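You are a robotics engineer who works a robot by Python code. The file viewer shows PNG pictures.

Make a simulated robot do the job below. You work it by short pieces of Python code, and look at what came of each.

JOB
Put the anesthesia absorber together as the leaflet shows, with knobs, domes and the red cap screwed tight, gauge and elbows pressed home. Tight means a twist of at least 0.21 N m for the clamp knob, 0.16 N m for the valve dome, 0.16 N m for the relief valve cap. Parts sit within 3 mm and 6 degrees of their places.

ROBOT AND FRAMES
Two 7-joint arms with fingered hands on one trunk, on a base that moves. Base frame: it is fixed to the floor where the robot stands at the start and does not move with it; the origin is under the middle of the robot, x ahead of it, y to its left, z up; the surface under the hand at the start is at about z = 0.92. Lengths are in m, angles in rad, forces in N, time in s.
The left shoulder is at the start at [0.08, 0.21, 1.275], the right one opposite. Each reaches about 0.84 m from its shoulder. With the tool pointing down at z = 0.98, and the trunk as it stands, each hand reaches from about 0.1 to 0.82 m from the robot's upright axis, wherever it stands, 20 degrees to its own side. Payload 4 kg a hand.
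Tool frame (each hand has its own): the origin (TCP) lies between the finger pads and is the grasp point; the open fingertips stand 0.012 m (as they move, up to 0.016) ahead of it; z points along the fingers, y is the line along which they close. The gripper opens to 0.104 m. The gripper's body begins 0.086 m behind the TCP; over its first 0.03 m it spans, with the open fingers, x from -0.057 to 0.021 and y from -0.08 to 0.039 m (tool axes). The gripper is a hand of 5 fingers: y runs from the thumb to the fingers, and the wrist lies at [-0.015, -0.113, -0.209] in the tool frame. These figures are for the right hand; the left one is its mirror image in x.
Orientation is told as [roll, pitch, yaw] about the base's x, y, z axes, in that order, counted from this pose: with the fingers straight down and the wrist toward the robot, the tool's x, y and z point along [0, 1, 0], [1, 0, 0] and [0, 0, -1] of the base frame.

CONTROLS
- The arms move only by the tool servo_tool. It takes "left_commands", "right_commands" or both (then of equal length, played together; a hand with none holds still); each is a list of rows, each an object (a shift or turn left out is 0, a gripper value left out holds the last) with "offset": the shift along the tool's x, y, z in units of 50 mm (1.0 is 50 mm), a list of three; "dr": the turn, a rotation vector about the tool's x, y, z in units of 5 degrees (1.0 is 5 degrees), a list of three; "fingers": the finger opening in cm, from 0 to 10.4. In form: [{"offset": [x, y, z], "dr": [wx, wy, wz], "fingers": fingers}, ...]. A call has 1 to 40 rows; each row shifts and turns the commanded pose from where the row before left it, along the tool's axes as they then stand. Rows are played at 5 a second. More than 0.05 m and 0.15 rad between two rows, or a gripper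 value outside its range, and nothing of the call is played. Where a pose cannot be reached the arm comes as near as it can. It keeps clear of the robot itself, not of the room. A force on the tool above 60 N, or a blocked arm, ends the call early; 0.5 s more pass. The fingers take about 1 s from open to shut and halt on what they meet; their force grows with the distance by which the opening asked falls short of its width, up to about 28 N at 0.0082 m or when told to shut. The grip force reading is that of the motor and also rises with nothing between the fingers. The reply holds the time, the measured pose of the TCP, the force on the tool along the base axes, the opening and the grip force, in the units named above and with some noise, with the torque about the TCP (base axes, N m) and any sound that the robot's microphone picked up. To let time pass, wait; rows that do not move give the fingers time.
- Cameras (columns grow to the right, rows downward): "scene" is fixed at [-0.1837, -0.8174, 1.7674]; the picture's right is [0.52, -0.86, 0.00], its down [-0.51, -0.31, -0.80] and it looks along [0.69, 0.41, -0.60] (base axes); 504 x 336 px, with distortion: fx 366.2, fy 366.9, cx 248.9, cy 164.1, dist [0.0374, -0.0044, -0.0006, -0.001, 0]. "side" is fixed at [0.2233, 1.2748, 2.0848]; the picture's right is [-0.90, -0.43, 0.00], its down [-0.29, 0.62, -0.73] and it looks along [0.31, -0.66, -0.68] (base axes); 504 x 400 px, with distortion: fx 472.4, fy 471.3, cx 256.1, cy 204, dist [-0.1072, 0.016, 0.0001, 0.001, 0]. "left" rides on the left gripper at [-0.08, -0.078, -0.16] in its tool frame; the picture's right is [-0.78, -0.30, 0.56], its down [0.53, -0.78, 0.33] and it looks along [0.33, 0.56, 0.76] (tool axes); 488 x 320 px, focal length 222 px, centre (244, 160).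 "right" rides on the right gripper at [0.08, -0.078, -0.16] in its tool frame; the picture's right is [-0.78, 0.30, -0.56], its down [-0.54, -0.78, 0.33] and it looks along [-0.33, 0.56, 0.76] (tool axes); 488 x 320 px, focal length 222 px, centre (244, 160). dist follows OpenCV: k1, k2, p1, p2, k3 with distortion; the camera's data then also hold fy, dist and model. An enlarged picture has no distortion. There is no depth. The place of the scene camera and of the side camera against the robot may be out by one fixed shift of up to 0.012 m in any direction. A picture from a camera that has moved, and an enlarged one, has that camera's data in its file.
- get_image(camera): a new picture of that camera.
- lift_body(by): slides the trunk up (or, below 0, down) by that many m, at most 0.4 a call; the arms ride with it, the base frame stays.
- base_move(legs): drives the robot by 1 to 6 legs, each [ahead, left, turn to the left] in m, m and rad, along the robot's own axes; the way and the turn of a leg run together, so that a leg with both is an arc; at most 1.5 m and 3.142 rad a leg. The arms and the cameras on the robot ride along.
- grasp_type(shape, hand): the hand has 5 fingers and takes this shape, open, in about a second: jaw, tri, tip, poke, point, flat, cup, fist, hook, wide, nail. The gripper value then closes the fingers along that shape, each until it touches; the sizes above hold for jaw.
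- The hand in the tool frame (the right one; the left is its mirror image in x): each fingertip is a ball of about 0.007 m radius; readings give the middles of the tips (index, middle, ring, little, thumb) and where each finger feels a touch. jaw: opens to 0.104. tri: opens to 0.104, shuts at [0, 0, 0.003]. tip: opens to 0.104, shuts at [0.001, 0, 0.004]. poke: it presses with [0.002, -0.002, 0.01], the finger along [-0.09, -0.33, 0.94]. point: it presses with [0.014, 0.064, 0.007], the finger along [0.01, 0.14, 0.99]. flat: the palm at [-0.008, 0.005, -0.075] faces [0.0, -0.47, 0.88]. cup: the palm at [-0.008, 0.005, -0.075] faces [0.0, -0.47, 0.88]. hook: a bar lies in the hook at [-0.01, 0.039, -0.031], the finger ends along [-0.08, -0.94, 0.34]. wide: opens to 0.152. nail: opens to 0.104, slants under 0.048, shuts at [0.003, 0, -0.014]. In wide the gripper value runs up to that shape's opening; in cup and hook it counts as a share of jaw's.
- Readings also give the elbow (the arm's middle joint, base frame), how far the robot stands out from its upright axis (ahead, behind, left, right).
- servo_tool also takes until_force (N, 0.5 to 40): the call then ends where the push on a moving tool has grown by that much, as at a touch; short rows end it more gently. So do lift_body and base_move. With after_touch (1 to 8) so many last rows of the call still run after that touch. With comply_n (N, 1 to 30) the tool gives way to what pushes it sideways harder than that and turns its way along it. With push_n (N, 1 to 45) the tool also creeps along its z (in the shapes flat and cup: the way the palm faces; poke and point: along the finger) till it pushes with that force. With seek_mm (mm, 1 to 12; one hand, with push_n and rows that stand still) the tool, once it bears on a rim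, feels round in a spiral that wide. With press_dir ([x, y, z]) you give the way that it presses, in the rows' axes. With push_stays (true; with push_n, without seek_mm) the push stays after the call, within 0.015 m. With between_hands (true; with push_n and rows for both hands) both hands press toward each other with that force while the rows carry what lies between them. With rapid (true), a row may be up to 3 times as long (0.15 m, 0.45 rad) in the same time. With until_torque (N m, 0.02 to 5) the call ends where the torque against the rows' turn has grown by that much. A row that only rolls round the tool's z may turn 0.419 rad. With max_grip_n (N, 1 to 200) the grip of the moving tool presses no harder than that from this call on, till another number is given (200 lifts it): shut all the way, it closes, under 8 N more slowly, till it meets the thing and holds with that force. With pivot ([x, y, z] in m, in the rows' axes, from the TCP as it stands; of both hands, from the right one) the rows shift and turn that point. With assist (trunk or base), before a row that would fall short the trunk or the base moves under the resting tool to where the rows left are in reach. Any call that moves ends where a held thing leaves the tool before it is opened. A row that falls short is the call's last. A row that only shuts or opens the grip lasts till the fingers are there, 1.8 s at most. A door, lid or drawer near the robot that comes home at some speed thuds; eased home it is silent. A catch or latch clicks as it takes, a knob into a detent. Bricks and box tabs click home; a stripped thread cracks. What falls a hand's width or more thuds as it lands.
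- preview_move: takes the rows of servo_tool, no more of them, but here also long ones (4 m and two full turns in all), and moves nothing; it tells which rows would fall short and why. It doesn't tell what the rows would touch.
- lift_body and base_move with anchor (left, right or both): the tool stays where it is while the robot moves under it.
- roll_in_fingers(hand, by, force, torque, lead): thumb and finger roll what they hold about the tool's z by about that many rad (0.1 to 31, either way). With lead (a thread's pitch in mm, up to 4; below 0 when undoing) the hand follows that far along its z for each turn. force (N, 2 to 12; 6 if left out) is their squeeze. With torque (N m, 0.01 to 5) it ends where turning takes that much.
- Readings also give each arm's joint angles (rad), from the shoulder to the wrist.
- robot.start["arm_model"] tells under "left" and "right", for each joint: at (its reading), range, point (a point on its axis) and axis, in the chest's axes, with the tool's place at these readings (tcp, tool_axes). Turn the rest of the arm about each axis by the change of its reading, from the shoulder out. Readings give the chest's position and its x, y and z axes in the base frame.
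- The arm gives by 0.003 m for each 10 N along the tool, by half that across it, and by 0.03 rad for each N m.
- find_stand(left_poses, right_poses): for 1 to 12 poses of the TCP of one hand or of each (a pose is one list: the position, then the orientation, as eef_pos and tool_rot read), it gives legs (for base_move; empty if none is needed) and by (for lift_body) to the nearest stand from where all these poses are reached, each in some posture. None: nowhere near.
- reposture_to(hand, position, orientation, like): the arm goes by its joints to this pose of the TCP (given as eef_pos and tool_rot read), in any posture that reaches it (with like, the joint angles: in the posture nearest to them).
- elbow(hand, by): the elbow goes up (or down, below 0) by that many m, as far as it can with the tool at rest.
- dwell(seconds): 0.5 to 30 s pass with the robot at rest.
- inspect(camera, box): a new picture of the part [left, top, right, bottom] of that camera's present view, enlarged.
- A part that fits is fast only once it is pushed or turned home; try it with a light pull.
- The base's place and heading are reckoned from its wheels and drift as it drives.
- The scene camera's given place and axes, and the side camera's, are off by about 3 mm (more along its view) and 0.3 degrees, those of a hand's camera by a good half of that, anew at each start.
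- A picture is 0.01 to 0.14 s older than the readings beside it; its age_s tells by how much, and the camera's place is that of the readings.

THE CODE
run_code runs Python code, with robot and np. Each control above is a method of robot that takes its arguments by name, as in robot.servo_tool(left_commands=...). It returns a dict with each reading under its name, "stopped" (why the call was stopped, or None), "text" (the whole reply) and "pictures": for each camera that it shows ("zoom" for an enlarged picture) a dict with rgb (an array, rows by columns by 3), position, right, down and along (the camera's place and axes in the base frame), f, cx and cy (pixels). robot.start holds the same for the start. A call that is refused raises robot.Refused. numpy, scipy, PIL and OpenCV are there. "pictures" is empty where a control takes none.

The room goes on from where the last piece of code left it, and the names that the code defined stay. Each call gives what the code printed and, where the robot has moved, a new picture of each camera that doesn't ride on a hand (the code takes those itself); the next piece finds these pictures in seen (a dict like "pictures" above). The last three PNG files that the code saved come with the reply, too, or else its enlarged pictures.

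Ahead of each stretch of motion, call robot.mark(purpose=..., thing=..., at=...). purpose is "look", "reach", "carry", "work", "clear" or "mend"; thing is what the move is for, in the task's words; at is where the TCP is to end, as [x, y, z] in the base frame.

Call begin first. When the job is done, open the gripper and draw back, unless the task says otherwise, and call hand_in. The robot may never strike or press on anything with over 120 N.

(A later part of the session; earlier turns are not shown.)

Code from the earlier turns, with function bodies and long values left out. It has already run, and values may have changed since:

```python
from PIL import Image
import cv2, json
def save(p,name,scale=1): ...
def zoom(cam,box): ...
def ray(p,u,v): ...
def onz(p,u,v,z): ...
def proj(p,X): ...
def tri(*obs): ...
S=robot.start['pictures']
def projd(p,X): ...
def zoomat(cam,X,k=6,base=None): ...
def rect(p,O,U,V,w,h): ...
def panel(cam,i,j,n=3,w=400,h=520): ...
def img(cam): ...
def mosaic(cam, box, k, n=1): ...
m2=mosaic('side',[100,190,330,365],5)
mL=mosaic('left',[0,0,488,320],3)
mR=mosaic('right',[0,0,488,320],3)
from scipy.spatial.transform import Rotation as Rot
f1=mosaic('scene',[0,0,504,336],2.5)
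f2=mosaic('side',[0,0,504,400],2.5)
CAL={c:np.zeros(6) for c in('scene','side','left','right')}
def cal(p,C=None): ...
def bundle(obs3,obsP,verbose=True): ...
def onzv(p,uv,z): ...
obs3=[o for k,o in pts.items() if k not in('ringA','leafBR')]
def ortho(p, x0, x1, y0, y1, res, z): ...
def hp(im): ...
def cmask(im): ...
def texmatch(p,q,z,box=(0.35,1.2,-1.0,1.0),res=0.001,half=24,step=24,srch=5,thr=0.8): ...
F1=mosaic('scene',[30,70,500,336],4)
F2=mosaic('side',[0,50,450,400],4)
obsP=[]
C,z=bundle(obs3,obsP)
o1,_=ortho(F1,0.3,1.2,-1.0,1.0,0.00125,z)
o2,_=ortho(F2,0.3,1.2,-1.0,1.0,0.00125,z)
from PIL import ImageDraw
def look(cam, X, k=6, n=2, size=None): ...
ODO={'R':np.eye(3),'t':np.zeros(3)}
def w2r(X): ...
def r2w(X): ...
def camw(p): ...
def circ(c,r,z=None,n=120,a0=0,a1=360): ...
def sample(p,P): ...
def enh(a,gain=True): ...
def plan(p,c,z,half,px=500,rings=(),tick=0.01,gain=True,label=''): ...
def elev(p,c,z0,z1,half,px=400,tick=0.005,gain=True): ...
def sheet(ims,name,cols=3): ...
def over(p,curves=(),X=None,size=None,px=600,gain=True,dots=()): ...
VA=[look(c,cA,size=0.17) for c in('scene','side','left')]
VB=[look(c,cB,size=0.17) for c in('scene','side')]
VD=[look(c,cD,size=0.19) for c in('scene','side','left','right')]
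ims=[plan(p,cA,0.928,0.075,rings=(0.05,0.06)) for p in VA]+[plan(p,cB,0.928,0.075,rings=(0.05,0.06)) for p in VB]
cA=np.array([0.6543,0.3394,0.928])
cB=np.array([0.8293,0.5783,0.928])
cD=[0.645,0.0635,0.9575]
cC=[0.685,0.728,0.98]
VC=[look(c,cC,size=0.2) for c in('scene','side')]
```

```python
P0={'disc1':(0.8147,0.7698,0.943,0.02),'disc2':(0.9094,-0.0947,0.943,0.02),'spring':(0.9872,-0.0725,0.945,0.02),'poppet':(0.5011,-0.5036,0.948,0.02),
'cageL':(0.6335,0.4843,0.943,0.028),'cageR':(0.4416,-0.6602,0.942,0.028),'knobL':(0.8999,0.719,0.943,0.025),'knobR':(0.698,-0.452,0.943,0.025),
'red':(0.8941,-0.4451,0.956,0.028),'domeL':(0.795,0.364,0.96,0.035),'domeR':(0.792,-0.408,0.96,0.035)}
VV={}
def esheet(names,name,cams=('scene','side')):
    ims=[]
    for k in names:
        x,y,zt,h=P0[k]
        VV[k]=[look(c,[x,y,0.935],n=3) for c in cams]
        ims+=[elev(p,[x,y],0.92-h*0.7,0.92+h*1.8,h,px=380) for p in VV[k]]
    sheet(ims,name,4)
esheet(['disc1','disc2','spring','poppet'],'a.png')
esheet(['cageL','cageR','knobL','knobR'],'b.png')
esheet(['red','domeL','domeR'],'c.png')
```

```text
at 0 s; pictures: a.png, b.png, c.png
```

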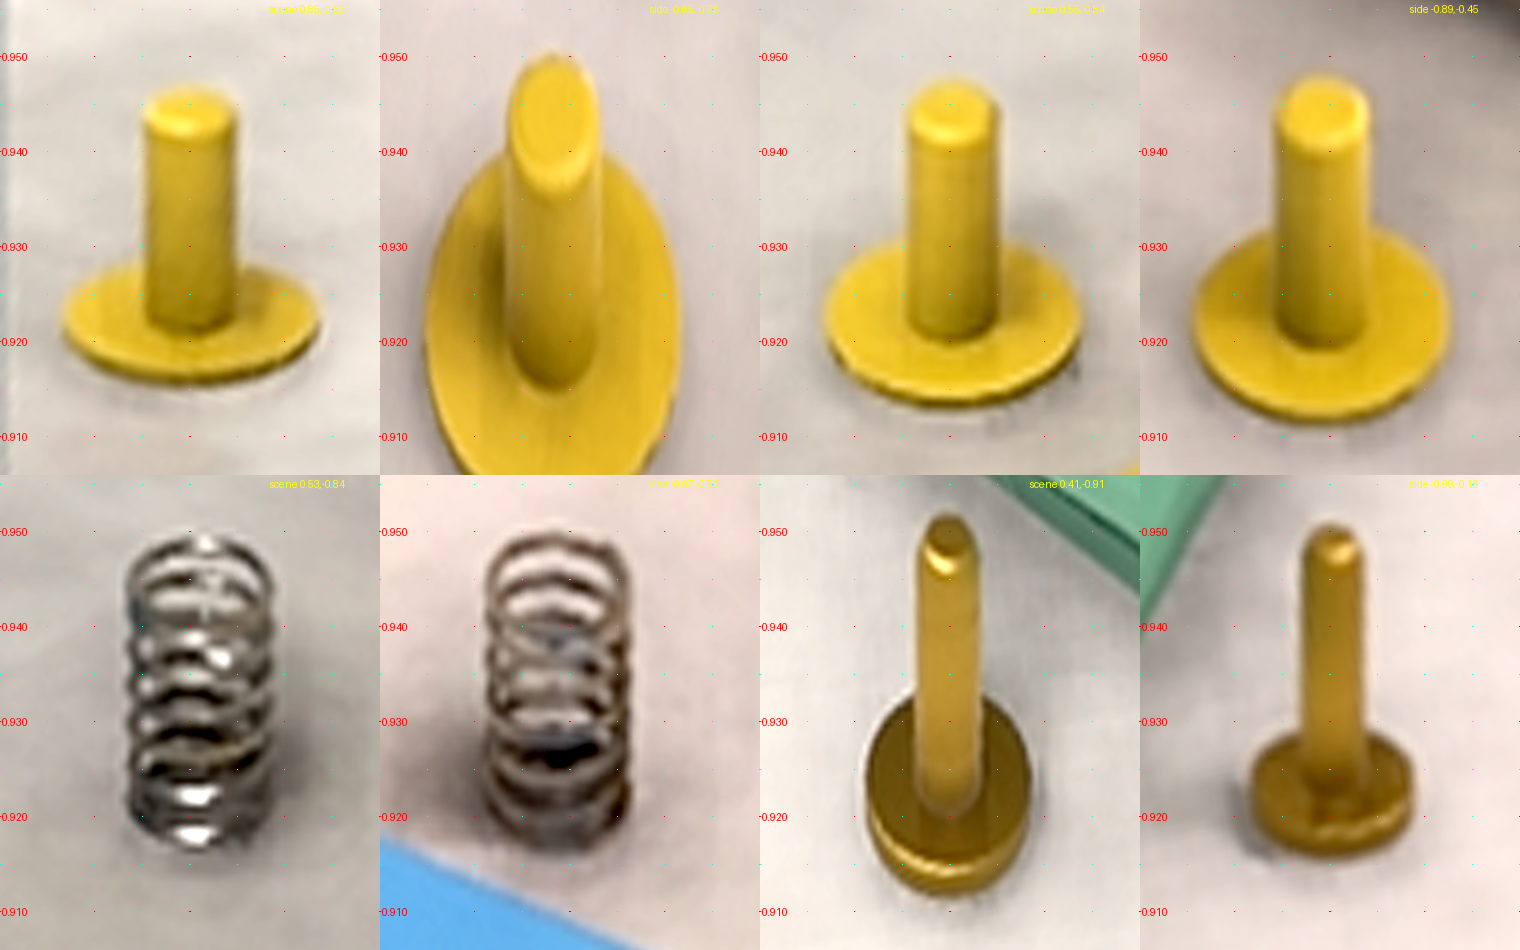

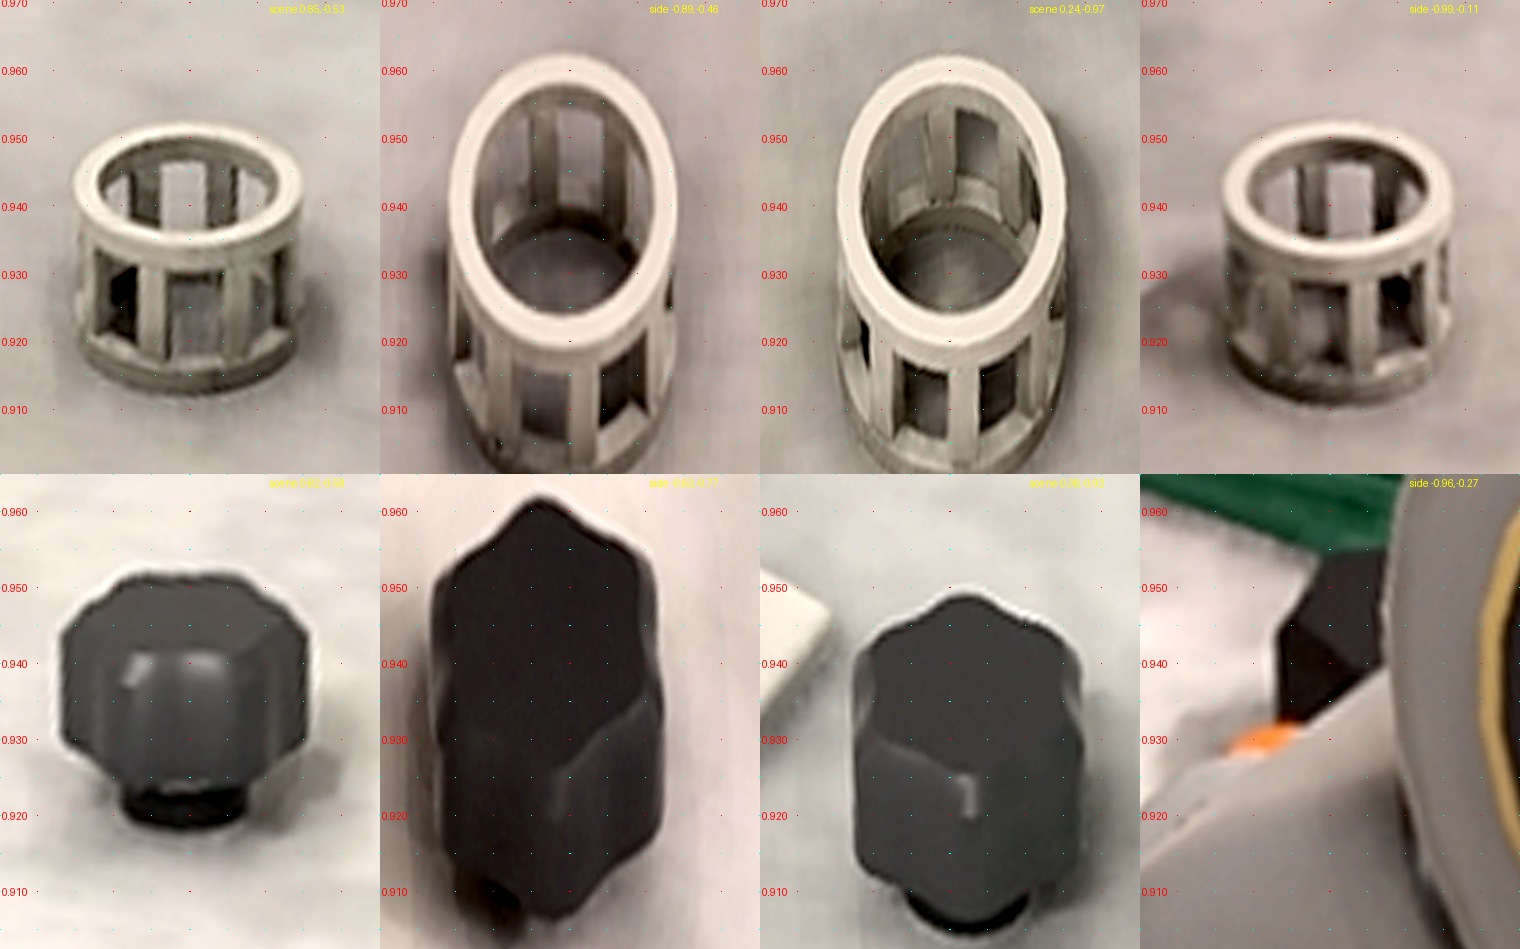

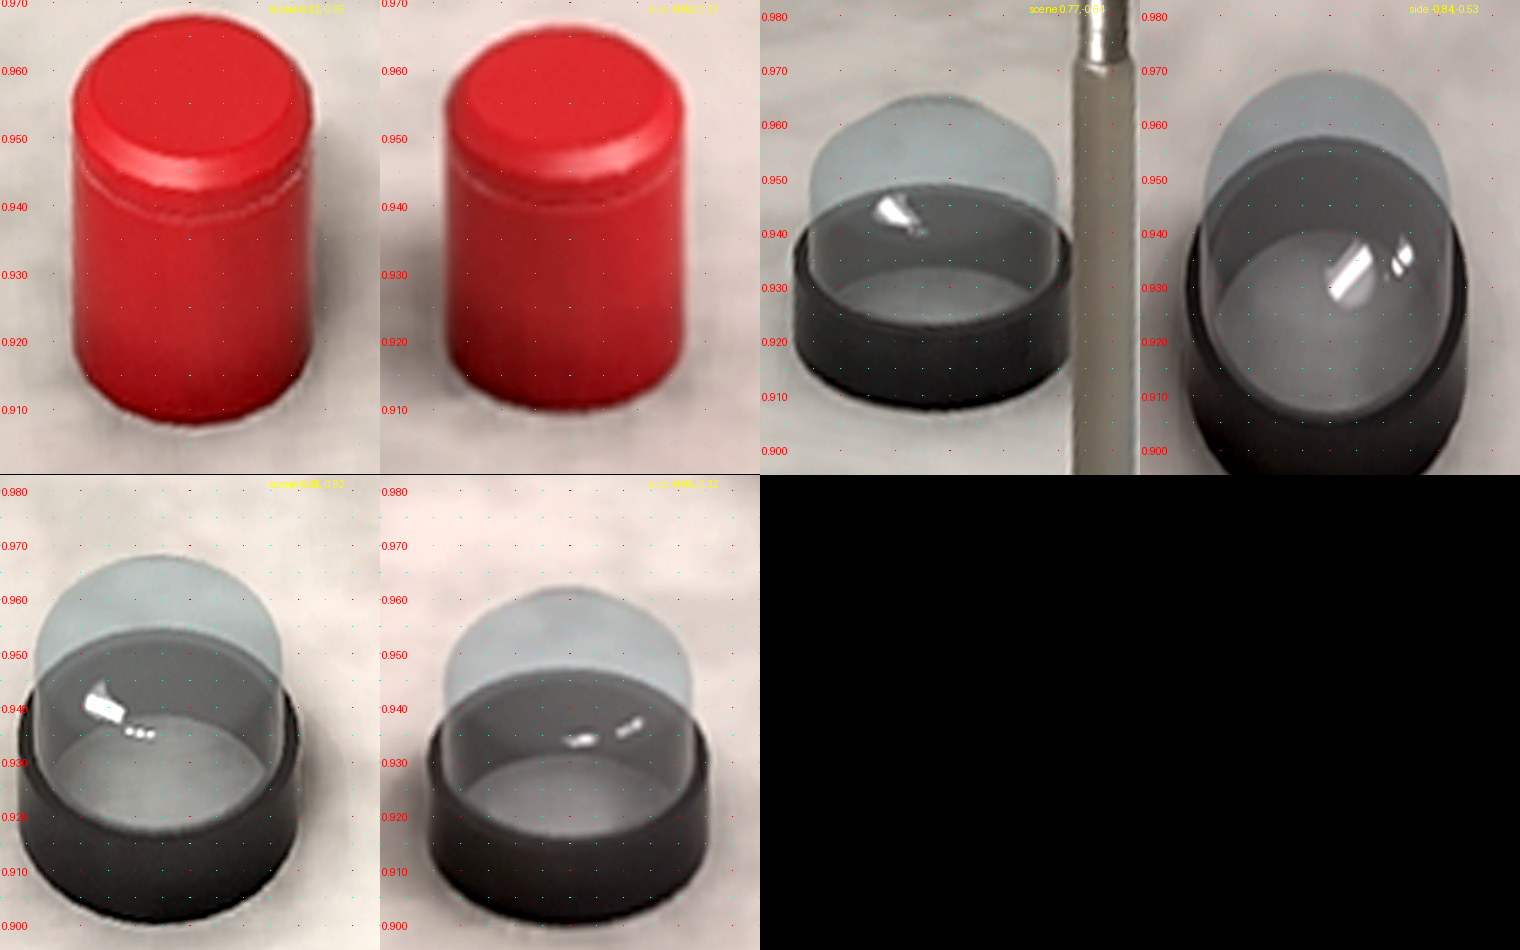

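```python
cH=[0.832,-0.766,0.945]
VH=[look(c,cH,size=0.27,n=3) for c in('scene','side')]
sheet([plan(p,cH,0.9425,0.15,px=750) for p in VH]+[plan(p,cH,0.955,0.15,px=750) for p in VH],'a.png',2)
cS=[0.5152,-0.3819,0.97];cK=[0.566,-0.178,0.97]
VS=[look(c,cS,size=0.16,n=3) for c in('scene','side','right')]
VK=[look(c,cK,size=0.16,n=3) for c in('scene','side','right')]
sheet([elev(p,cS,0.86,1.05,0.065,px=400) for p in VS[:2]]+[plan(VS[2],cS,0.923,0.065)]+[elev(p,cK,0.86,1.05,0.065,px=400) for p in VK[:2]]+[plan(VK[2],cK,1.01,0.065)],'b.png',3)
cG=[0.722,-0.181,0.96];cEb=[0.7033,-0.2837,0.95];cEo=[0.6849,-0.3821,0.95]
VG=[look(c,cG,size=0.1,n=3) for c in('scene','right')]
VE=[look(c,cEb,size=0.1,n=3) for c in('scene','right')]
VO=[look(c,cEo,size=0.1,n=3) for c in('scene','right')]
sheet([elev(VG[0],cG,0.905,1.01,0.035,px=450),elev(VE[0],cEb,0.905,1.01,0.035,px=450),elev(VO[0],cEo,0.905,1.01,0.035,px=450),over(VG[1],X=cG,size=0.09,px=450),over(VE[1],X=cEb,size=0.09,px=450),over(VO[1],X=cEo,size=0.09,px=450)],'c.png',3)
```

```text
at 0 s; pictures: a.png, b.png, c.png
```

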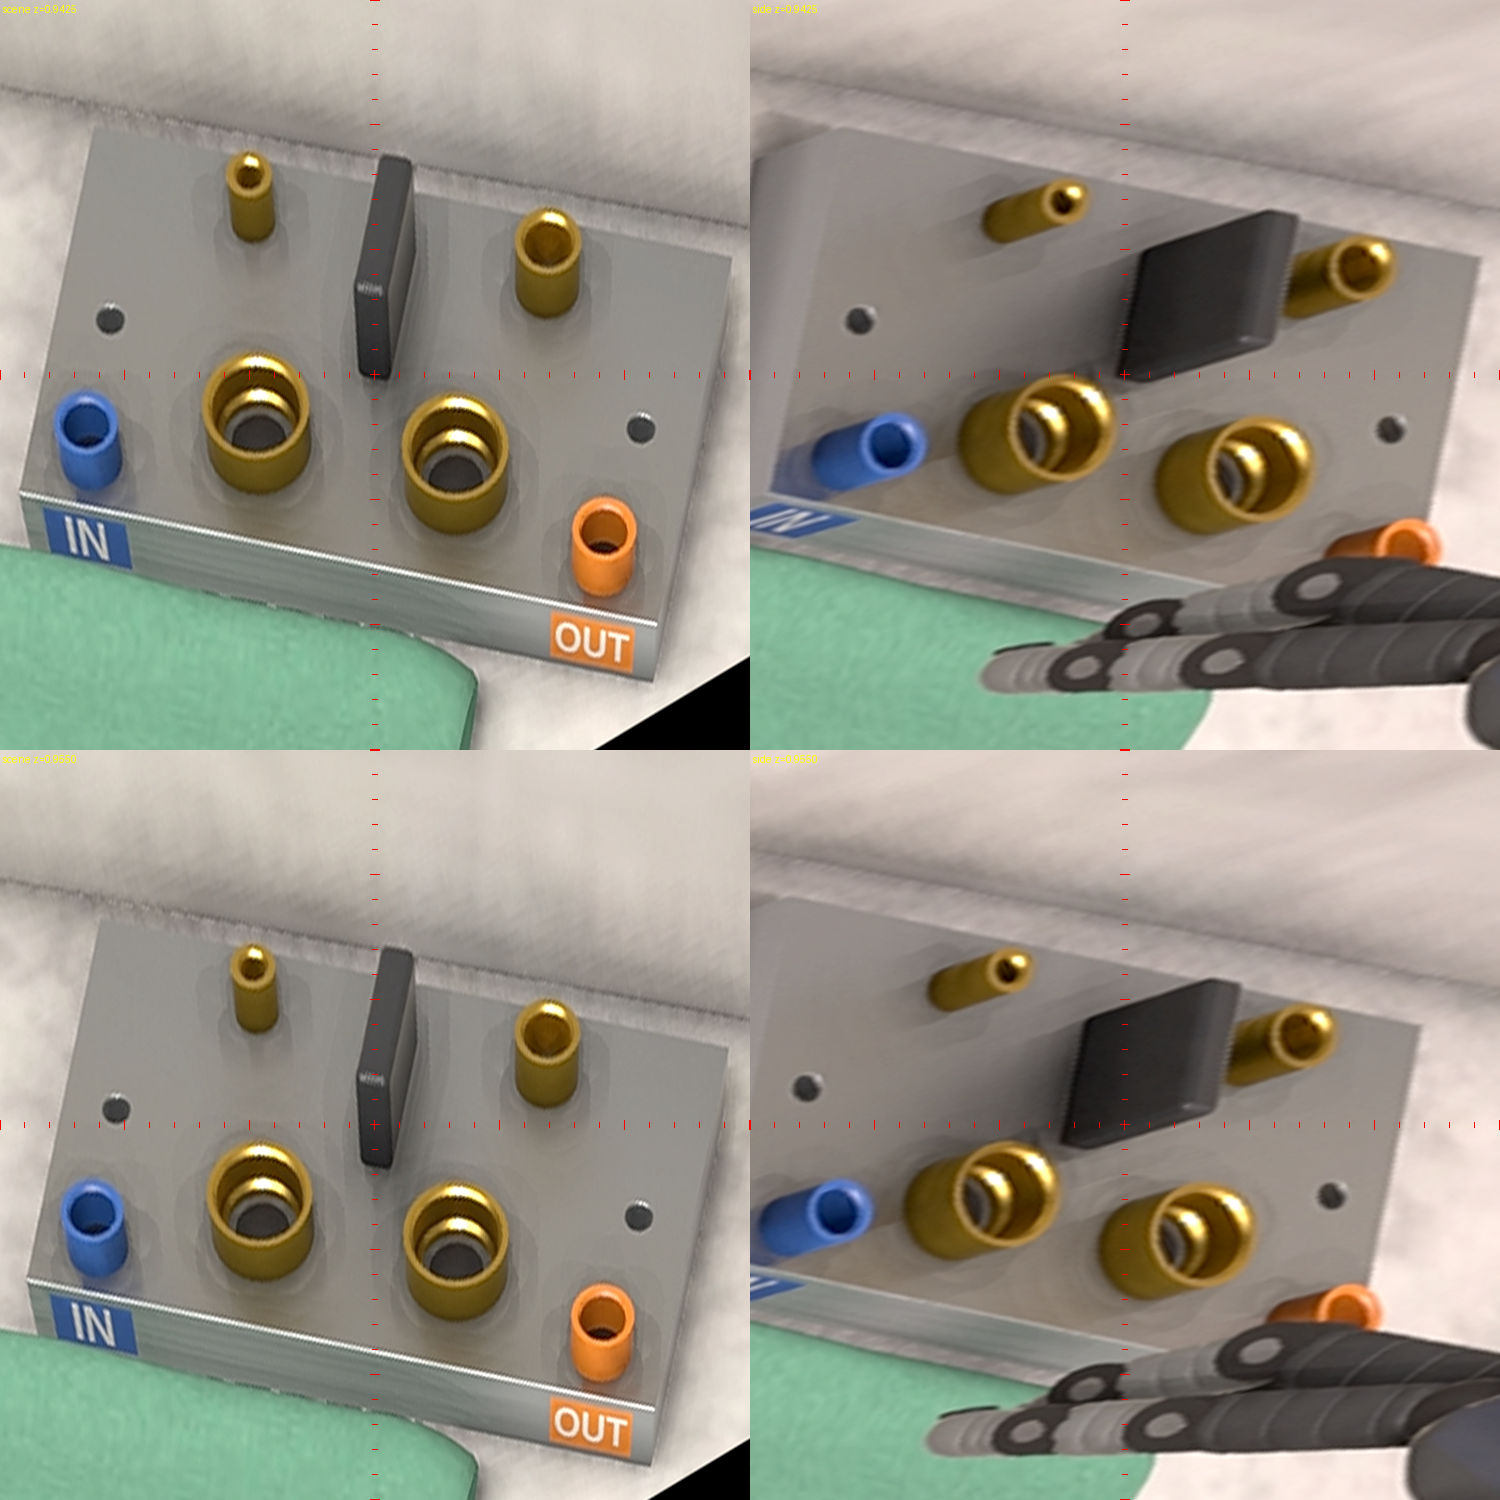

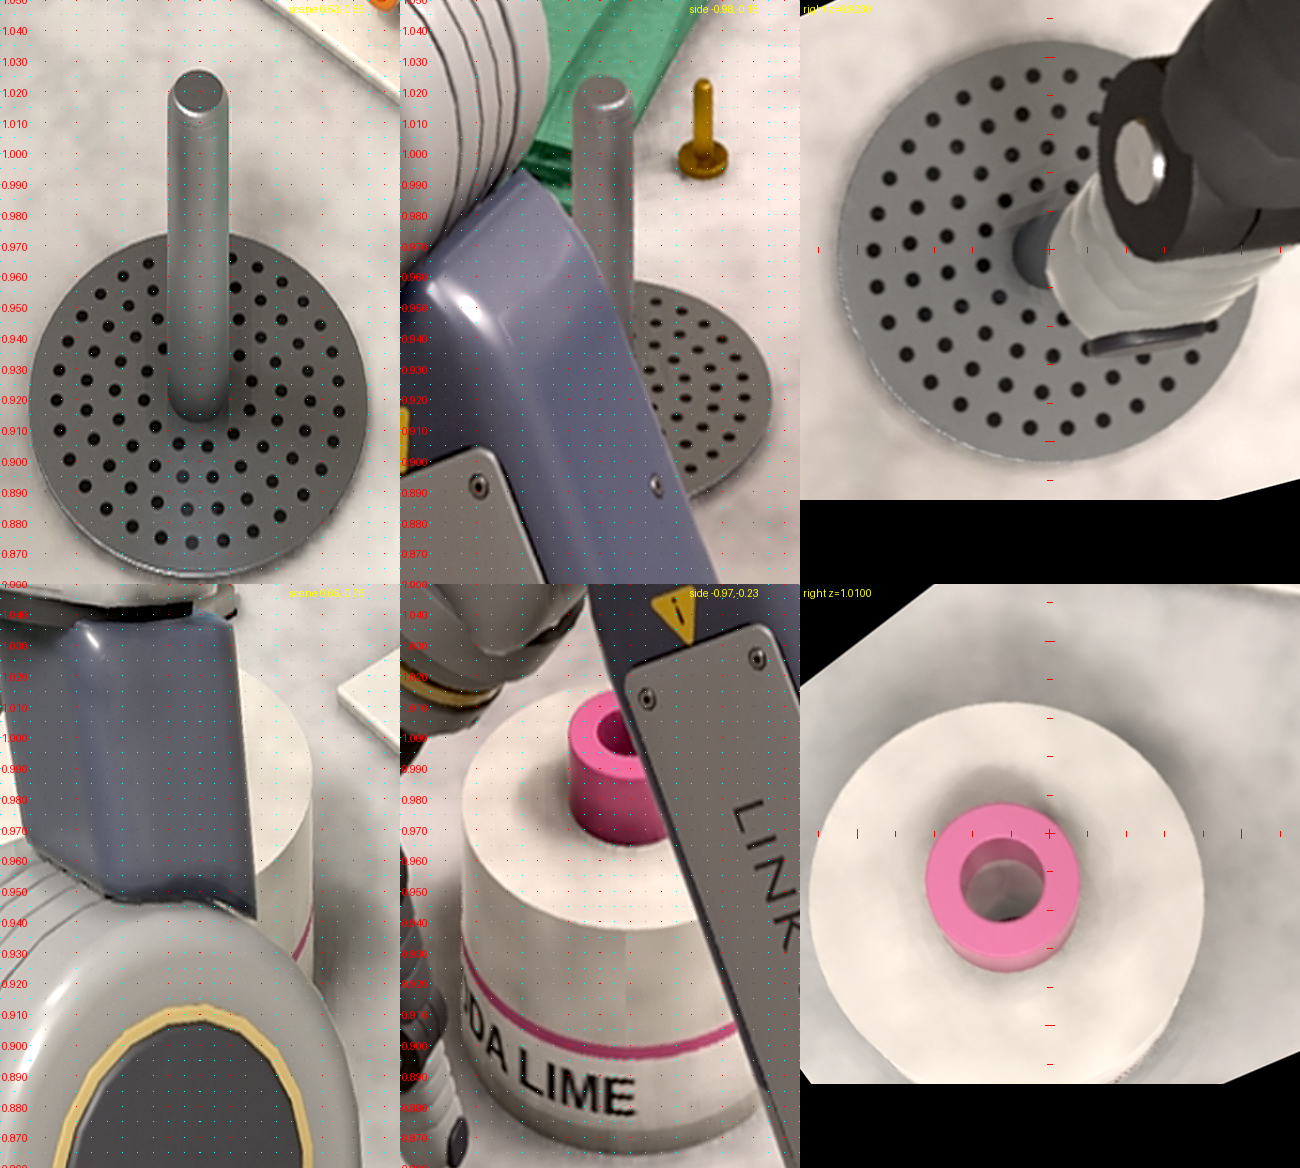

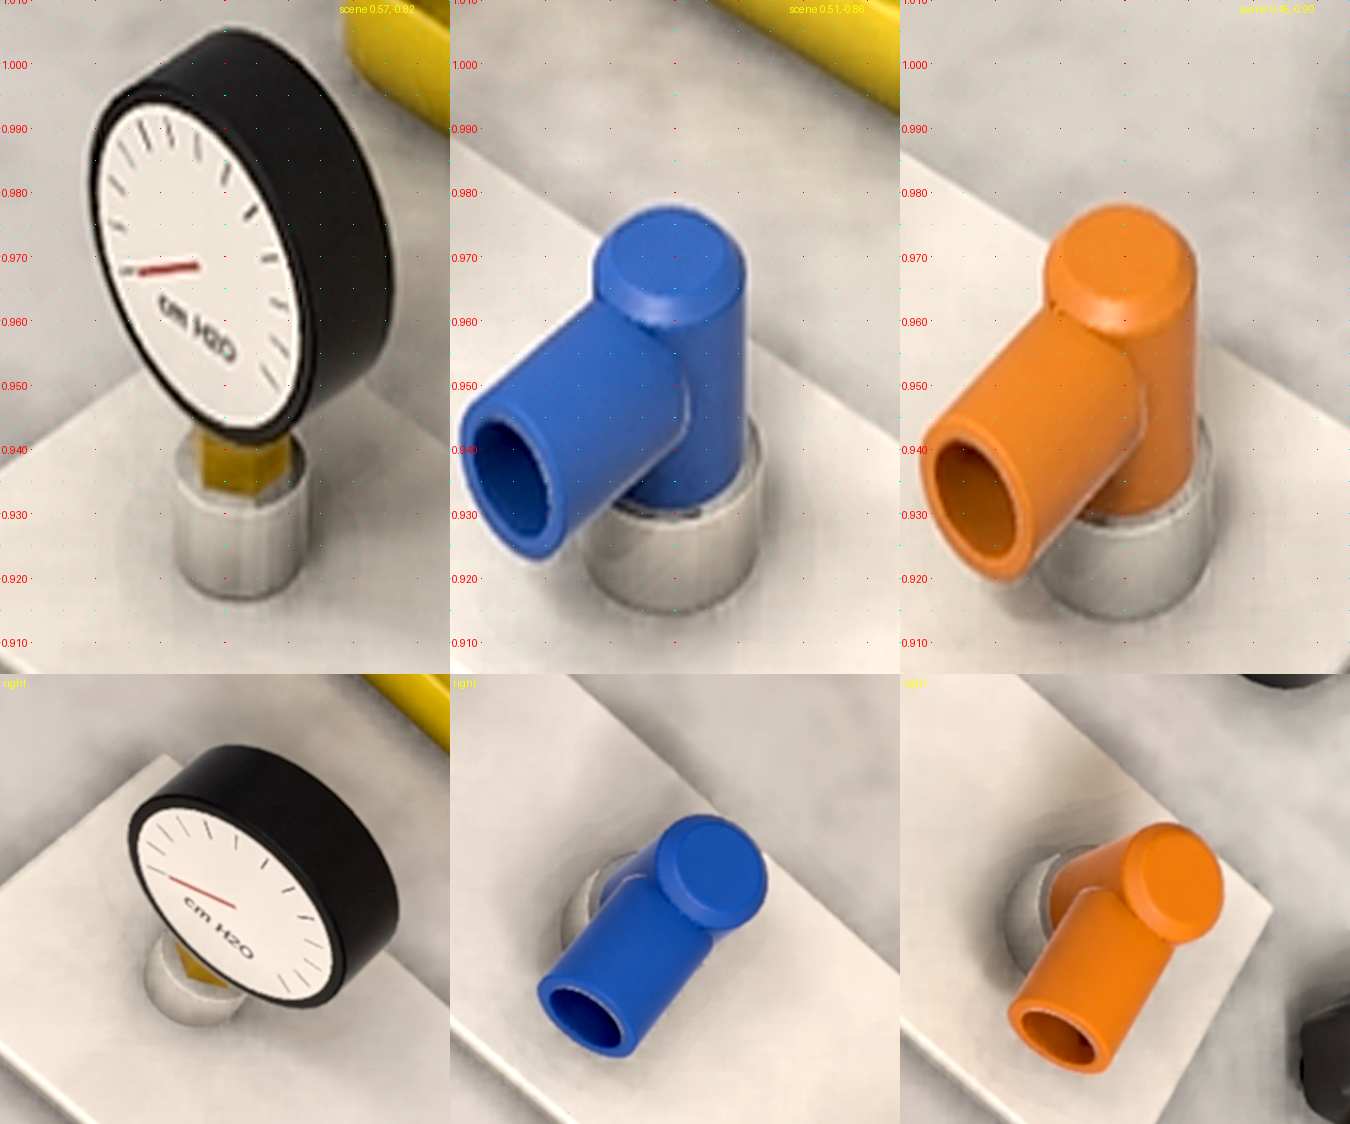

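```python
AM=robot.start['arm_model']
R0=np.array([[0,1,0],[1,0,0],[0,0,-1.]]).T
def rpy2R(r): return Rot.from_euler('xyz',r).as_matrix()@R0
def R2rpy(R): return Rot.from_matrix(R@R0.T).as_euler('xyz')
def Rz(a): return Rot.from_euler('z',a,degrees=True).as_matrix()
def Ry(a): return Rot.from_euler('y',a,degrees=True).as_matrix()
def Rx(a): return Rot.from_euler('x',a,degrees=True).as_matrix()
def tool(yaw=0,pitch=0,roll=0): return Rz(yaw)@Ry(pitch)@Rx(roll)@R0   # pitch<0: fingers point forward
def rodr(a,t):
    K=np.array([[0,-a[2],a[1]],[a[2],0,-a[0]],[-a[1],a[0],0]]);return np.eye(3)+np.sin(t)*K+(1-np.cos(t))*K@K
ARM={}
for h in AM:
    ax=np.array(AM[h]['axis']);ax/=np.linalg.norm(ax,axis=1)[:,None]
    T=np.array(AM[h]['tool_axes']).T;u,s,vt=np.linalg.svd(T)
    ARM[h]=dict(ax=ax,pt=np.array(AM[h]['point']),at=np.array(AM[h]['at']),rng=np.array(AM[h]['range']),tcp=np.array(AM[h]['tcp']),T=u@vt)
def fk(h,q):
    A=ARM[h];R=np.eye(3);t=np.zeros(3);P=[];W=[]
    for i in range(7):
        p=R@A['pt'][i]+t;w=R@A['ax'][i];P.append(p);W.append(w)
        Ri=rodr(w,q[i]-A['at'][i]);R=Ri@R;t=Ri@(t-p)+p
    return R@A['tcp']+t,R@A['T'],np.array(P),np.array(W)
def ik(h,p,R,q0=None,it=120,pref=None,margin=0.03):
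    A=ARM[h];q=np.array(A['at'] if q0 is None else q0,float);lo=A['rng'][:,0]+margin;hi=A['rng'][:,1]-margin
    for k in range(it):
        x,Rr,P,W=fk(h,q)
        e=np.r_[p-x,0.3*Rot.from_matrix(R@Rr.T).as_rotvec()]
        if np.linalg.norm(e)<2e-4: break
        J=np.vstack([np.cross(W,x-P).T,0.3*W.T])
        free=np.ones(7)
        for _ in range(3):
            Jf=J*free
            dq=Jf.T@np.linalg.solve(Jf@Jf.T+1e-4*np.eye(6),e)
            bad=((q+dq>hi)&(dq>0)|(q+dq<lo)&(dq<0))&(free>0)&((q>=hi-1e-6)|(q<=lo+1e-6))
            if not bad.any(): break
            free[bad]=0
        dq*=min(1,0.25/max(1e-9,abs(dq).max()))
        q=np.clip(q+dq,lo,hi)
    return q,np.linalg.norm(e),P
YAW=-11.3
UU=Rz(YAW)[:,0];VVv=Rz(YAW)[:,1]
def uv(X): return np.array([X[0]*UU[0]+X[1]*UU[1],X[0]*VVv[0]+X[1]*VVv[1]])
def xy(u,v): return (u*UU+v*VVv)[:2]
# counter front edge, backsplash, shelf
for p,pp in((f1,[(400,507),(830,830),(170,330)]),(f2,[(400,960),(800,590),(1040,300)]),(mL,[(420,905),(1000,805),(1460,727)])):
    print([uv(onz(cal(p),a,b,0.92)) for a,b in pp])
print('backsplash',[uv(onz(cal(f1),a,b,0.92)) for a,b in[(700,335),(1228,563)]])
X,e=tri((cal(f1),486,30),(cal(f2),673,104));print('shelf',X,uv(X),e)
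X,e=tri((cal(f1),652,48),(cal(f2),751,24));print('box',X,uv(X),e)
print('base corners',[onz(cal(f2),a,b,0.25) for a,b in[(945,775),(910,885),(1045,745),(975,975)]])
print('base corners',[onz(cal(f2),a,b,0.15) for a,b in[(945,775),(910,885),(1045,745),(975,975)]])
print('handles',[tri((cal(f1),*a),(cal(f2),*b)) for a,b in[((462,595),(1038,341))]])
r=robot.preview_move(left_commands=[dict(offset=[0.108/0.05,0.03/0.05,0.27/0.05],dr=[0,0,0])]);print(r['text'])
```

```text
[array([ 0.4455, -0.0029]), array([ 0.448 , -0.6744]), array([0.4495, 0.6622])]
[array([0.4997, 0.9877]), array([0.4386, 0.3005]), array([ 0.4602, -0.5547])]
[array([0.4452, 0.9092]), array([0.4522, 0.3574]), array([0.4544, 0.1495])]
backsplash [array([ 1.059 , -0.0305]), array([ 1.0846, -0.8566])]
shelf [ 0.7892 -0.02    1.4456] [0.7778 0.135 ] [0.0012328402224682819, 0.0012328402224681765]
box [ 0.7847 -0.2702  1.4588] [ 0.8224 -0.1112] [0.0015964657966844138, 0.0015964657966843925]
base corners [array([ 0.2491, -0.0841,  0.25  ]), array([0.2458, 0.1571, 0.25  ]), array([ 0.0975, -0.2291,  0.25  ]), array([0.1085, 0.2654, 0.25  ])]
base corners [array([ 0.2508, -0.1583,  0.15  ]), array([0.2473, 0.0961, 0.15  ]), array([ 0.0909, -0.3112,  0.15  ]), array([0.1025, 0.2103, 0.15  ])]
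handles [(array([ 0.3002, -0.3315,  1.0279]), [0.011170744957471928, 0.011170744957471819])]
every row is in reach
left fingertips at the last pose, as now bent (base frame): [[0.656, 0.333, 0.934], [0.657, 0.35, 0.933], [0.658, 0.367, 0.937], [0.655, 0.382, 0.956], [0.539, 0.339, 0.935]]
at 0 s; pictures: scene, side
```

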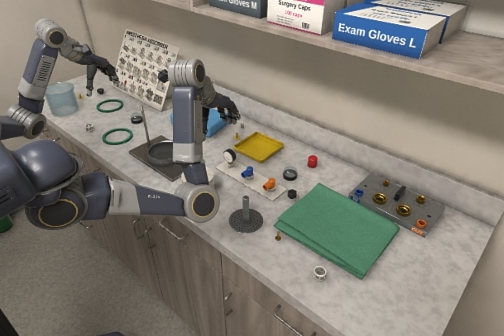

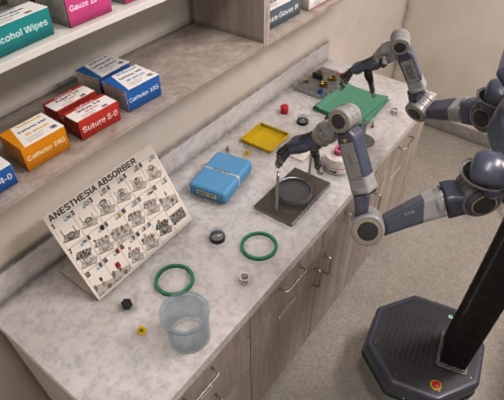

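```python
X,e=tri((cal(m2),900,496),(cal(mL),885,828));print('handle foot',X,uv(X),e)
X,e=tri((cal(m2),998,380),(cal(mL),1033,800));print('handle foot',X,uv(X),e)
PART={'ringA':(0.6543,0.3394,0.925),'ringB':(0.8293,0.5783,0.925),'can':(0.690,0.722,1.01),'screen':(0.5152,-0.3819,1.01),'cart':(0.555,-0.166,0.99),
'head':(0.857,-0.771,0.955),'knobL':(0.9,0.719,0.935),'knobR':(0.693,-0.452,0.935),'disc1':(0.815,0.77,0.938),'disc2':(0.9094,-0.0947,0.938),
'cageL':(0.6335,0.4843,0.936),'cageR':(0.4416,-0.6602,0.936),'domeL':(0.795,0.366,0.935),'domeR':(0.791,-0.402,0.935),'poppet':(0.501,-0.5036,0.94),
'spring':(0.9872,-0.0725,0.938),'red':(0.8941,-0.4451,0.945),'gauge':(0.723,-0.183,0.975),'blue':(0.7033,-0.2837,0.96),'orange':(0.6849,-0.3821,0.96),'dish':(0.645,0.0635,0.95)}
for k,v in PART.items(): print(k,uv(v))
def tochest(st,p,R):
    x,y,hd,z=st;Rb=Rz(hd)
    return Rb.T@(np.asarray(p,float)-[x,y,z])-[0.006,0,0],Rb.T@R
def reach(h,st,p,R,q0=None):
    pc,Rc=tochest(st,p,R)
    q,e,P=ik(h,pc,Rc,q0)
    return e<1e-3,q,(Rz(st[2])@(P+[0.006,0,0]).T).T+[st[0],st[1],st[3]]
def yawrange(h,st,p,pitch=0):
    return [y for y in range(-120,121,15) if reach(h,st,p,tool(YAW+y,pitch))[0]]
for zc in(1.275,1.4):
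  st=(*xy(0.15,0.19),YAW,zc);print(st)
  for k,v in PART.items():
    h='left' if uv(v)[1]>0.19 else 'right'
    yr=yawrange(h,st,v);print(' ',k,h,(yr[0],yr[-1],len(yr)) if yr else None)
```

```text
handle foot [0.5439 0.385  0.8037] [0.458  0.4841] [0.010223032218346768, 0.010223032218346502]
handle foot [0.5223 0.2684 0.8081] [0.4596 0.3655] [0.008514055157198752, 0.008514055157198852]
ringA [0.5751 0.461 ]
ringB [0.6999 0.7296]
can [0.5352 0.8432]
screen [ 0.58   -0.2735]
cart [ 0.5768 -0.054 ]
head [ 0.9915 -0.5881]
knobL [0.7417 0.8814]
knobR [ 0.7681 -0.3074]
disc1 [0.6483 0.9148]
disc2 [0.9103 0.0853]
cageL [0.5263 0.599 ]
cageR [ 0.5624 -0.5609]
domeL [0.7079 0.5147]
domeR [ 0.8544 -0.2392]
poppet [ 0.59   -0.3957]
spring [0.9823 0.1223]
red [ 0.964  -0.2613]
gauge [ 0.7448 -0.0378]
blue [ 0.7453 -0.1404]
orange [ 0.7465 -0.2405]
dish [0.6201 0.1887]
(np.float64(0.1843219661880703), np.float64(0.1569248634874788), -11.3, 1.275)
  ringA left (-120, 120, 17)
  ringB left (-45, 120, 12)
  can left (-45, 120, 12)
  screen right (-120, 120, 17)
  cart right (-105, 120, 16)
  head right None
  knobL left None
  knobR right (-105, 30, 10)
  disc1 left (15, 90, 6)
  disc2 right (-15, 15, 3)
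  cageL left (-120, 120, 17)
  cageR right (-120, -15, 8)
  domeL left (-120, 120, 17)
  domeR right (-60, 15, 6)
  poppet right (-120, 60, 13)
  spring right None
  red right None
  gauge right (-120, 120, 17)
  blue right (-120, 90, 15)
  orange right (-120, 60, 13)
  dish right (-105, 120, 16)
(np.float64(0.1843219661880703), np.float64(0.1569248634874788), -11.3, 1.4)
  ringA left (-120, 120, 17)
  ringB left (-15, 105, 9)
  can left (-30, 120, 11)
  screen right (-120, 120, 17)
  cart right (-120, 120, 17)
  head right None
  knobL left None
  knobR right (-75, 0, 6)
  disc1 left None
  disc2 right None
  cageL left (-120, 120, 17)
  cageR right (-90, -45, 4)
  domeL left (-90, 120, 15)
  domeR right None
  poppet right (-120, 30, 11)
  spring right None
  red right None
  gauge right (-105, 90, 14)
  blue right (-105, 75, 13)
  orange right (-105, 45, 11)
  dish right (-120, 120, 17)
at 0 s; pictures: none, as the robot has not moved
```

```python
def vplane(p,u,v0,v1,z0,z1,res=0.002):
    vs=np.arange(v1,v0,-res);zs=np.arange(z1,z0,-res)
    Vg,Zg=np.meshgrid(vs,zs)
    return sample(p,u*UU+Vg[...,None]*VVv+Zg[...,None]*np.array([0,0,1.]))
sheet([enh(vplane(p,0.48,-0.8,0.9,0.0,0.93)) for p in(f1,f2)],'a.png',2)
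for a,b in[((402,552),(1000,370)),((457,597),(1030,338))]:
    X,e=tri((cal(f1),*a),(cal(f2),*b));print(X,uv(X),e)
```

```text
[ 0.3278 -0.2301  1.0247] [ 0.3665 -0.1614] [0.020168720671449175, 0.02016872067144899]
[ 0.3053 -0.3278  1.0274] [ 0.3636 -0.2616] [0.019545627464769896, 0.019545627464769937]
at 0 s; pictures: a.png
```

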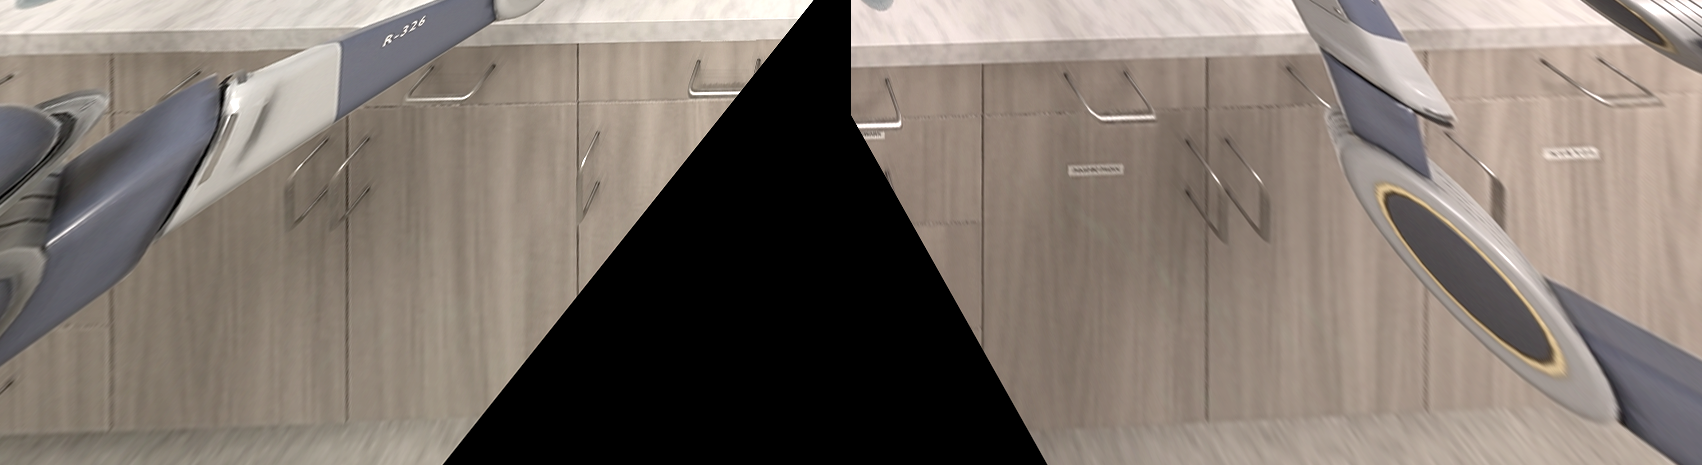

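```python
for h in ARM:
    P=ARM[h]['pt'];print(h,np.linalg.norm(P[3]-P[1]),np.linalg.norm(P[5]-P[3]),ARM[h]['T'].T@(P[5]-ARM[h]['tcp']))
WR={'right':np.array([-0.015,-0.113,-0.209]),'left':np.array([0.015,-0.113,-0.209])}
def shoulder(h,st): return Rz(st[2])@[0.082,0.21 if h=='left' else -0.21,0]+[st[0],st[1],st[3]]
def dist(h,st,p,R): return np.linalg.norm(np.asarray(p)+R@WR[h]-shoulder(h,st))
def best(h,st,p,lim=60):
    ys=np.arange(-lim,lim+1,5);d=[dist(h,st,p,tool(YAW+y)) for y in ys];i=np.argmin(d);return int(ys[i]),round(d[i],3)
for u,v,hd in((0.165,0.25,0),(0.165,0.20,0),(0.155,0.25,10),(0.155,0.1,30),(0.155,-0.1,25)):
    st=(*xy(u,v),YAW+hd,1.275);print(u,v,hd)
    print('  ',{k:best('left' if uv(p)[1]>0.19 else 'right',st,p) for k,p in PART.items()})
hp_=np.array([0.8326,-0.7664,0.955])+0.018*UU
for h,yaw,sg in(('right',90,1),('right',-90,1),('left',-90,1),('left',90,1)):
  for tilt in(0,15,30,45):
    R=Rz(YAW)@Ry(-tilt)@tool(yaw)
    bb=min((dist(h,(*xy(0.155,v),YAW+hd,1.25),hp_,R),v,hd) for v in np.arange(-0.9,0,0.05) for hd in(-30,0,30))
    b0=min((dist(h,(*xy(0.165,v),YAW+hd,1.25),hp_,R),v,hd) for v in np.arange(-0.9,0,0.05) for hd in(0,))
    print(h,yaw,tilt,np.round(bb,3),np.round(b0,3))
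```

```text
left 0.3006703510491182 0.3007185727553255 [ 0.015  -0.1134 -0.2093]
right 0.30070154638777635 0.3006493805082592 [-0.0151 -0.1134 -0.2093]
0.165 0.25 0
   {'ringA': (10, np.float64(0.256)), 'ringB': (40, np.float64(0.437)), 'can': (60, np.float64(0.37)), 'screen': (-50, np.float64(0.348)), 'cart': (-25, np.float64(0.241)), 'head': (-50, np.float64(0.867)), 'knobL': (50, np.float64(0.552)), 'knobR': (-40, np.float64(0.529)), 'disc1': (55, np.float64(0.509)), 'disc2': (-5, np.float64(0.566)), 'cageL': (35, np.float64(0.237)), 'cageR': (-60, np.float64(0.581)), 'domeL': (15, np.float64(0.374)), 'domeR': (-30, np.float64(0.57)), 'poppet': (-60, np.float64(0.458)), 'spring': (0, np.float64(0.639)), 'red': (-30, np.float64(0.675)), 'gauge': (-15, np.float64(0.4)), 'blue': (-25, np.float64(0.429)), 'orange': (-35, np.float64(0.471)), 'dish': (15, np.float64(0.31))}
0.165 0.2 0
   {'ringA': (15, np.float64(0.26)), 'ringB': (45, np.float64(0.462)), 'can': (60, np.float64(0.41)), 'screen': (-45, np.float64(0.316)), 'cart': (-15, np.float64(0.232)), 'head': (-45, np.float64(0.836)), 'knobL': (50, np.float64(0.584)), 'knobR': (-35, np.float64(0.504)), 'disc1': (60, np.float64(0.546)), 'disc2': (0, np.float64(0.571)), 'cageL': (40, np.float64(0.258)), 'cageR': (-60, np.float64(0.538)), 'domeL': (20, np.float64(0.382)), 'domeR': (-30, np.float64(0.551)), 'poppet': (-55, np.float64(0.421)), 'spring': (5, np.float64(0.646)), 'red': (-25, np.float64(0.657)), 'gauge': (-10, np.float64(0.395)), 'blue': (-20, np.float64(0.415)), 'orange': (-30, np.float64(0.449)), 'dish': (20, np.float64(0.33))}
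0.155 0.25 10
   {'ringA': (5, np.float64(0.298)), 'ringB': (35, np.float64(0.471)), 'can': (55, np.float64(0.391)), 'screen': (-55, np.float64(0.343)), 'cart': (-30, np.float64(0.224)), 'head': (-50, np.float64(0.86)), 'knobL': (45, np.float64(0.581)), 'knobR': (-45, np.float64(0.519)), 'disc1': (50, np.float64(0.533)), 'disc2': (-5, np.float64(0.54)), 'cageL': (30, np.float64(0.271)), 'cageR': (-60, np.float64(0.587)), 'domeL': (10, np.float64(0.418)), 'domeR': (-35, np.float64(0.555)), 'poppet': (-60, np.float64(0.457)), 'spring': (0, np.float64(0.613)), 'red': (-30, np.float64(0.659)), 'gauge': (-20, np.float64(0.379)), 'blue': (-30, np.float64(0.413)), 'orange': (-40, np.float64(0.459)), 'dish': (15, np.float64(0.283))}
0.155 0.1 30
   {'ringA': (25, np.float64(0.387)), 'ringB': (45, np.float64(0.61)), 'can': (60, np.float64(0.554)), 'screen': (-50, np.float64(0.234)), 'cart': (-10, np.float64(0.152)), 'head': (-45, np.float64(0.752)), 'knobL': (50, np.float64(0.733)), 'knobR': (-40, np.float64(0.419)), 'disc1': (55, np.float64(0.691)), 'disc2': (5, np.float64(0.496)), 'cageL': (40, np.float64(0.398)), 'cageR': (-60, np.float64(0.477)), 'domeL': (25, np.float64(0.52)), 'domeR': (-30, np.float64(0.465)), 'poppet': (-60, np.float64(0.349)), 'spring': (5, np.float64(0.572)), 'red': (-25, np.float64(0.569)), 'gauge': (-5, np.float64(0.313)), 'blue': (-20, np.float64(0.33)), 'orange': (-35, np.float64(0.363)), 'dish': (30, np.float64(0.28))}
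0.155 -0.1 25
   {'ringA': (45, np.float64(0.458)), 'ringB': (55, np.float64(0.724)), 'can': (60, np.float64(0.709)), 'screen': (-10, np.float64(0.159)), 'cart': (30, np.float64(0.227)), 'head': (-35, np.float64(0.647)), 'knobL': (60, np.float64(0.862)), 'knobR': (-15, np.float64(0.363)), 'disc1': (60, np.float64(0.835)), 'disc2': (20, np.float64(0.584)), 'cageL': (60, np.float64(0.514)), 'cageR': (-60, np.float64(0.306)), 'domeL': (40, np.float64(0.589)), 'domeR': (-5, np.float64(0.442)), 'poppet': (-35, np.float64(0.23)), 'spring': (20, np.float64(0.663)), 'red': (-10, np.float64(0.546)), 'gauge': (20, np.float64(0.376)), 'blue': (10, np.float64(0.345)), 'orange': (-5, np.float64(0.332)), 'dish': (50, np.float64(0.439))}
right 90 0 [ 0.674 -0.55  30.   ] [ 0.758 -0.5    0.   ]
right 90 15 [ 0.621 -0.55  30.   ] [ 0.704 -0.5    0.   ]
right 90 30 [ 0.572 -0.55  30.   ] [ 0.655 -0.5    0.   ]
right 90 45 [ 0.534 -0.55  30.   ] [ 0.616 -0.5    0.   ]
right -90 0 [ 0.645 -0.35  30.   ] [ 0.728 -0.25   0.   ]
right -90 15 [ 0.593 -0.35  30.   ] [ 0.676 -0.25   0.   ]
right -90 30 [ 0.55 -0.35 30.  ] [ 0.632 -0.25   0.   ]
right -90 45 [ 0.52 -0.35 30.  ] [ 0.601 -0.25   0.   ]
left -90 0 [  0.674  -0.6   -30.   ] [ 0.758 -0.7    0.   ]
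left -90 15 [  0.621  -0.6   -30.   ] [ 0.704 -0.7    0.   ]
left -90 30 [  0.572  -0.6   -30.   ] [ 0.655 -0.7    0.   ]
left -90 45 [  0.534  -0.6   -30.   ] [ 0.616 -0.7    0.   ]
left 90 0 [  0.644  -0.85  -30.   ] [ 0.728 -0.9    0.   ]
left 90 15 [  0.593  -0.85  -30.   ] [ 0.676 -0.9    0.   ]
left 90 30 [  0.55  -0.85 -30.  ] [ 0.632 -0.9    0.   ]
left 90 45 [  0.52  -0.85 -30.  ] [ 0.6 -0.9  0. ]
at 0 s; pictures: none, as the robot has not moved
```

```python
from scipy.interpolate import CubicSpline,PchipInterpolator
from scipy.spatial.transform import Slerp
ST={'r':robot.start}
CMD={}
def upd(r):
    ST['r']=r
    return r
def meas(h,r=None):
    r=r or ST['r']; return r2w(r[h+'_eef_pos']),ODO['R']@rpy2R(r[h+'_tool_rot'])
def ypr(R): return np.degrees(Rot.from_matrix(R@R0.T).as_euler('xyz'))[::-1]
def show(h=None,r=None,tips=False):
    r=r or ST['r']
    if r.get('stopped'): print('STOPPED:',r['stopped'])
    for k in([h] if h else['left','right']):
        p,R=meas(k,r)
        print(k,'p',p,'ypr',np.round(ypr(R),2),'F',r[k+'_wrist_force'],'T',r[k+'_wrist_torque'],'w',r[k+'_gripper_width'],'g',r[k+'_gripper_force'],'elb',np.round(r2w(r[k+'_elbow']),3),'q',np.round(r[k+'_joint angles'],2))
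        if tips: print('   tips',np.round(np.array(r[k+'_fingertips'])*1000,1).tolist())
    known=('clock','left_','right_','trunk travel','robot x','stands out','chest ')
    ex=[l for l in r['text'].split('\n') if l and(not l.startswith(known) or 'touch' in l or 'mean' in l)]
    print('t',r.get('clock'),'chest z',r['chest position'][2],ex)
def path(p0,R0_,wps,v=0.2,w=0.6,acc=0.5,vend=None):
    # wps: list of (pos,R or None); smooth curve through them; returns poses at 5 Hz
    P=[np.asarray(p0,float)];Rs=[R0_]
    for p,R in wps: P.append(np.asarray(p,float));Rs.append(Rs[-1] if R is None else R)
    P=np.array(P);rv=np.array([Rot.from_matrix(R@R0_.T).as_rotvec() for R in Rs])
    for i in range(1,len(rv)):   # unwrap
        n=np.linalg.norm(rv[i])
        if n>1e-6:
            alt=rv[i]*(1-2*np.pi/n)
            if np.linalg.norm(alt-rv[i-1])<np.linalg.norm(rv[i]-rv[i-1]): rv[i]=alt
    Z=np.hstack([P,rv*v/w])
    d=np.maximum(np.linalg.norm(np.diff(Z,axis=0),axis=1),1e-5);s=np.r_[0,np.cumsum(d)]
    f=PchipInterpolator(s,Z);ss=np.linspace(0,s[-1],600);Zs=f(ss)
    dz=np.diff(Zs,axis=0);ds=np.maximum(np.linalg.norm(dz[:,:3],axis=1),np.linalg.norm(dz[:,3:],axis=1))+1e-9
    L=np.r_[0,np.cumsum(ds)];Lm=(L[1:]+L[:-1])/2
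    vv=np.minimum(v,np.minimum(np.sqrt(2*acc*Lm),np.sqrt(2*acc*0.6*(L[-1]-Lm))))
    t=np.r_[0,np.cumsum(ds/vv)]
    n=max(1,int(np.ceil(t[-1]/0.2)))
    sk=np.interp(np.arange(1,n+1)/n*t[-1],t,ss)
    Zk=f(sk)
    return [(z[:3],Rot.from_rotvec(z[3:]*w/v).as_matrix()@R0_) for z in Zk]
def torows(p0,R0_,poses,fingers=None):
    rows=[];p,R=p0,R0_
    for i,(p1,R1) in enumerate(poses):
        row=dict(offset=[float(x) for x in R.T@(p1-p)/0.05],dr=[float(x) for x in np.degrees(Rot.from_matrix(R.T@R1).as_rotvec())/5])
        if fingers is not None:
            fv=fingers[i] if isinstance(fingers,(list,np.ndarray)) else fingers
            if fv is not None: row['fingers']=float(fv)
        rows.append(row);p,R=p1,R1
    return rows
def cur(h):
    return meas(h)
def plan_rows(h,wps,fingers=None,fstart=0.0,**kw):
    p0,R=cur(h);poses=path(p0,R,wps,**kw)
    fl=None
    if fingers is not None: fl=[fingers if i>=int(fstart*len(poses)) else None for i in range(len(poses))]
    return torows(p0,R,poses,fl),poses
def servo(h,rows,**kw):
    return upd(robot.servo_tool(**{h+'_commands':rows},**kw))
def preview(h,rows):
    t=robot.preview_move(**{h+'_commands':rows})['text'];return t.split('\n')[0] if t.startswith('every') else t
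def mark(purpose,thing,at): robot.mark(purpose=purpose,thing=thing,at=[float(x) for x in w2r(at)])
# noise of camera poses
pp=[img('left') for _ in range(8)]
print(np.std([p['position'] for p in pp],0)*1000,np.std([p['along'] for p in pp],0))
rL=np.array([0.6654,0.1705,1.106]);rR=np.array([0.625,-0.043,1.106])
VRL=[look(c,rL,n=3) for c in('scene','side','left')];VRR=[look(c,rR,n=3) for c in('right',)]
sheet([elev(p,rL,1.07,1.12,0.015,px=330) for p in VRL[:2]]+[plan(VRL[2],rL,1.106,0.02,tick=0.002),plan(VRR[0],rR,1.106,0.02,tick=0.002)],'a.png',4)
```

```text
[0. 0. 0.] [0. 0. 0.]
at 0 s; pictures: a.png
```

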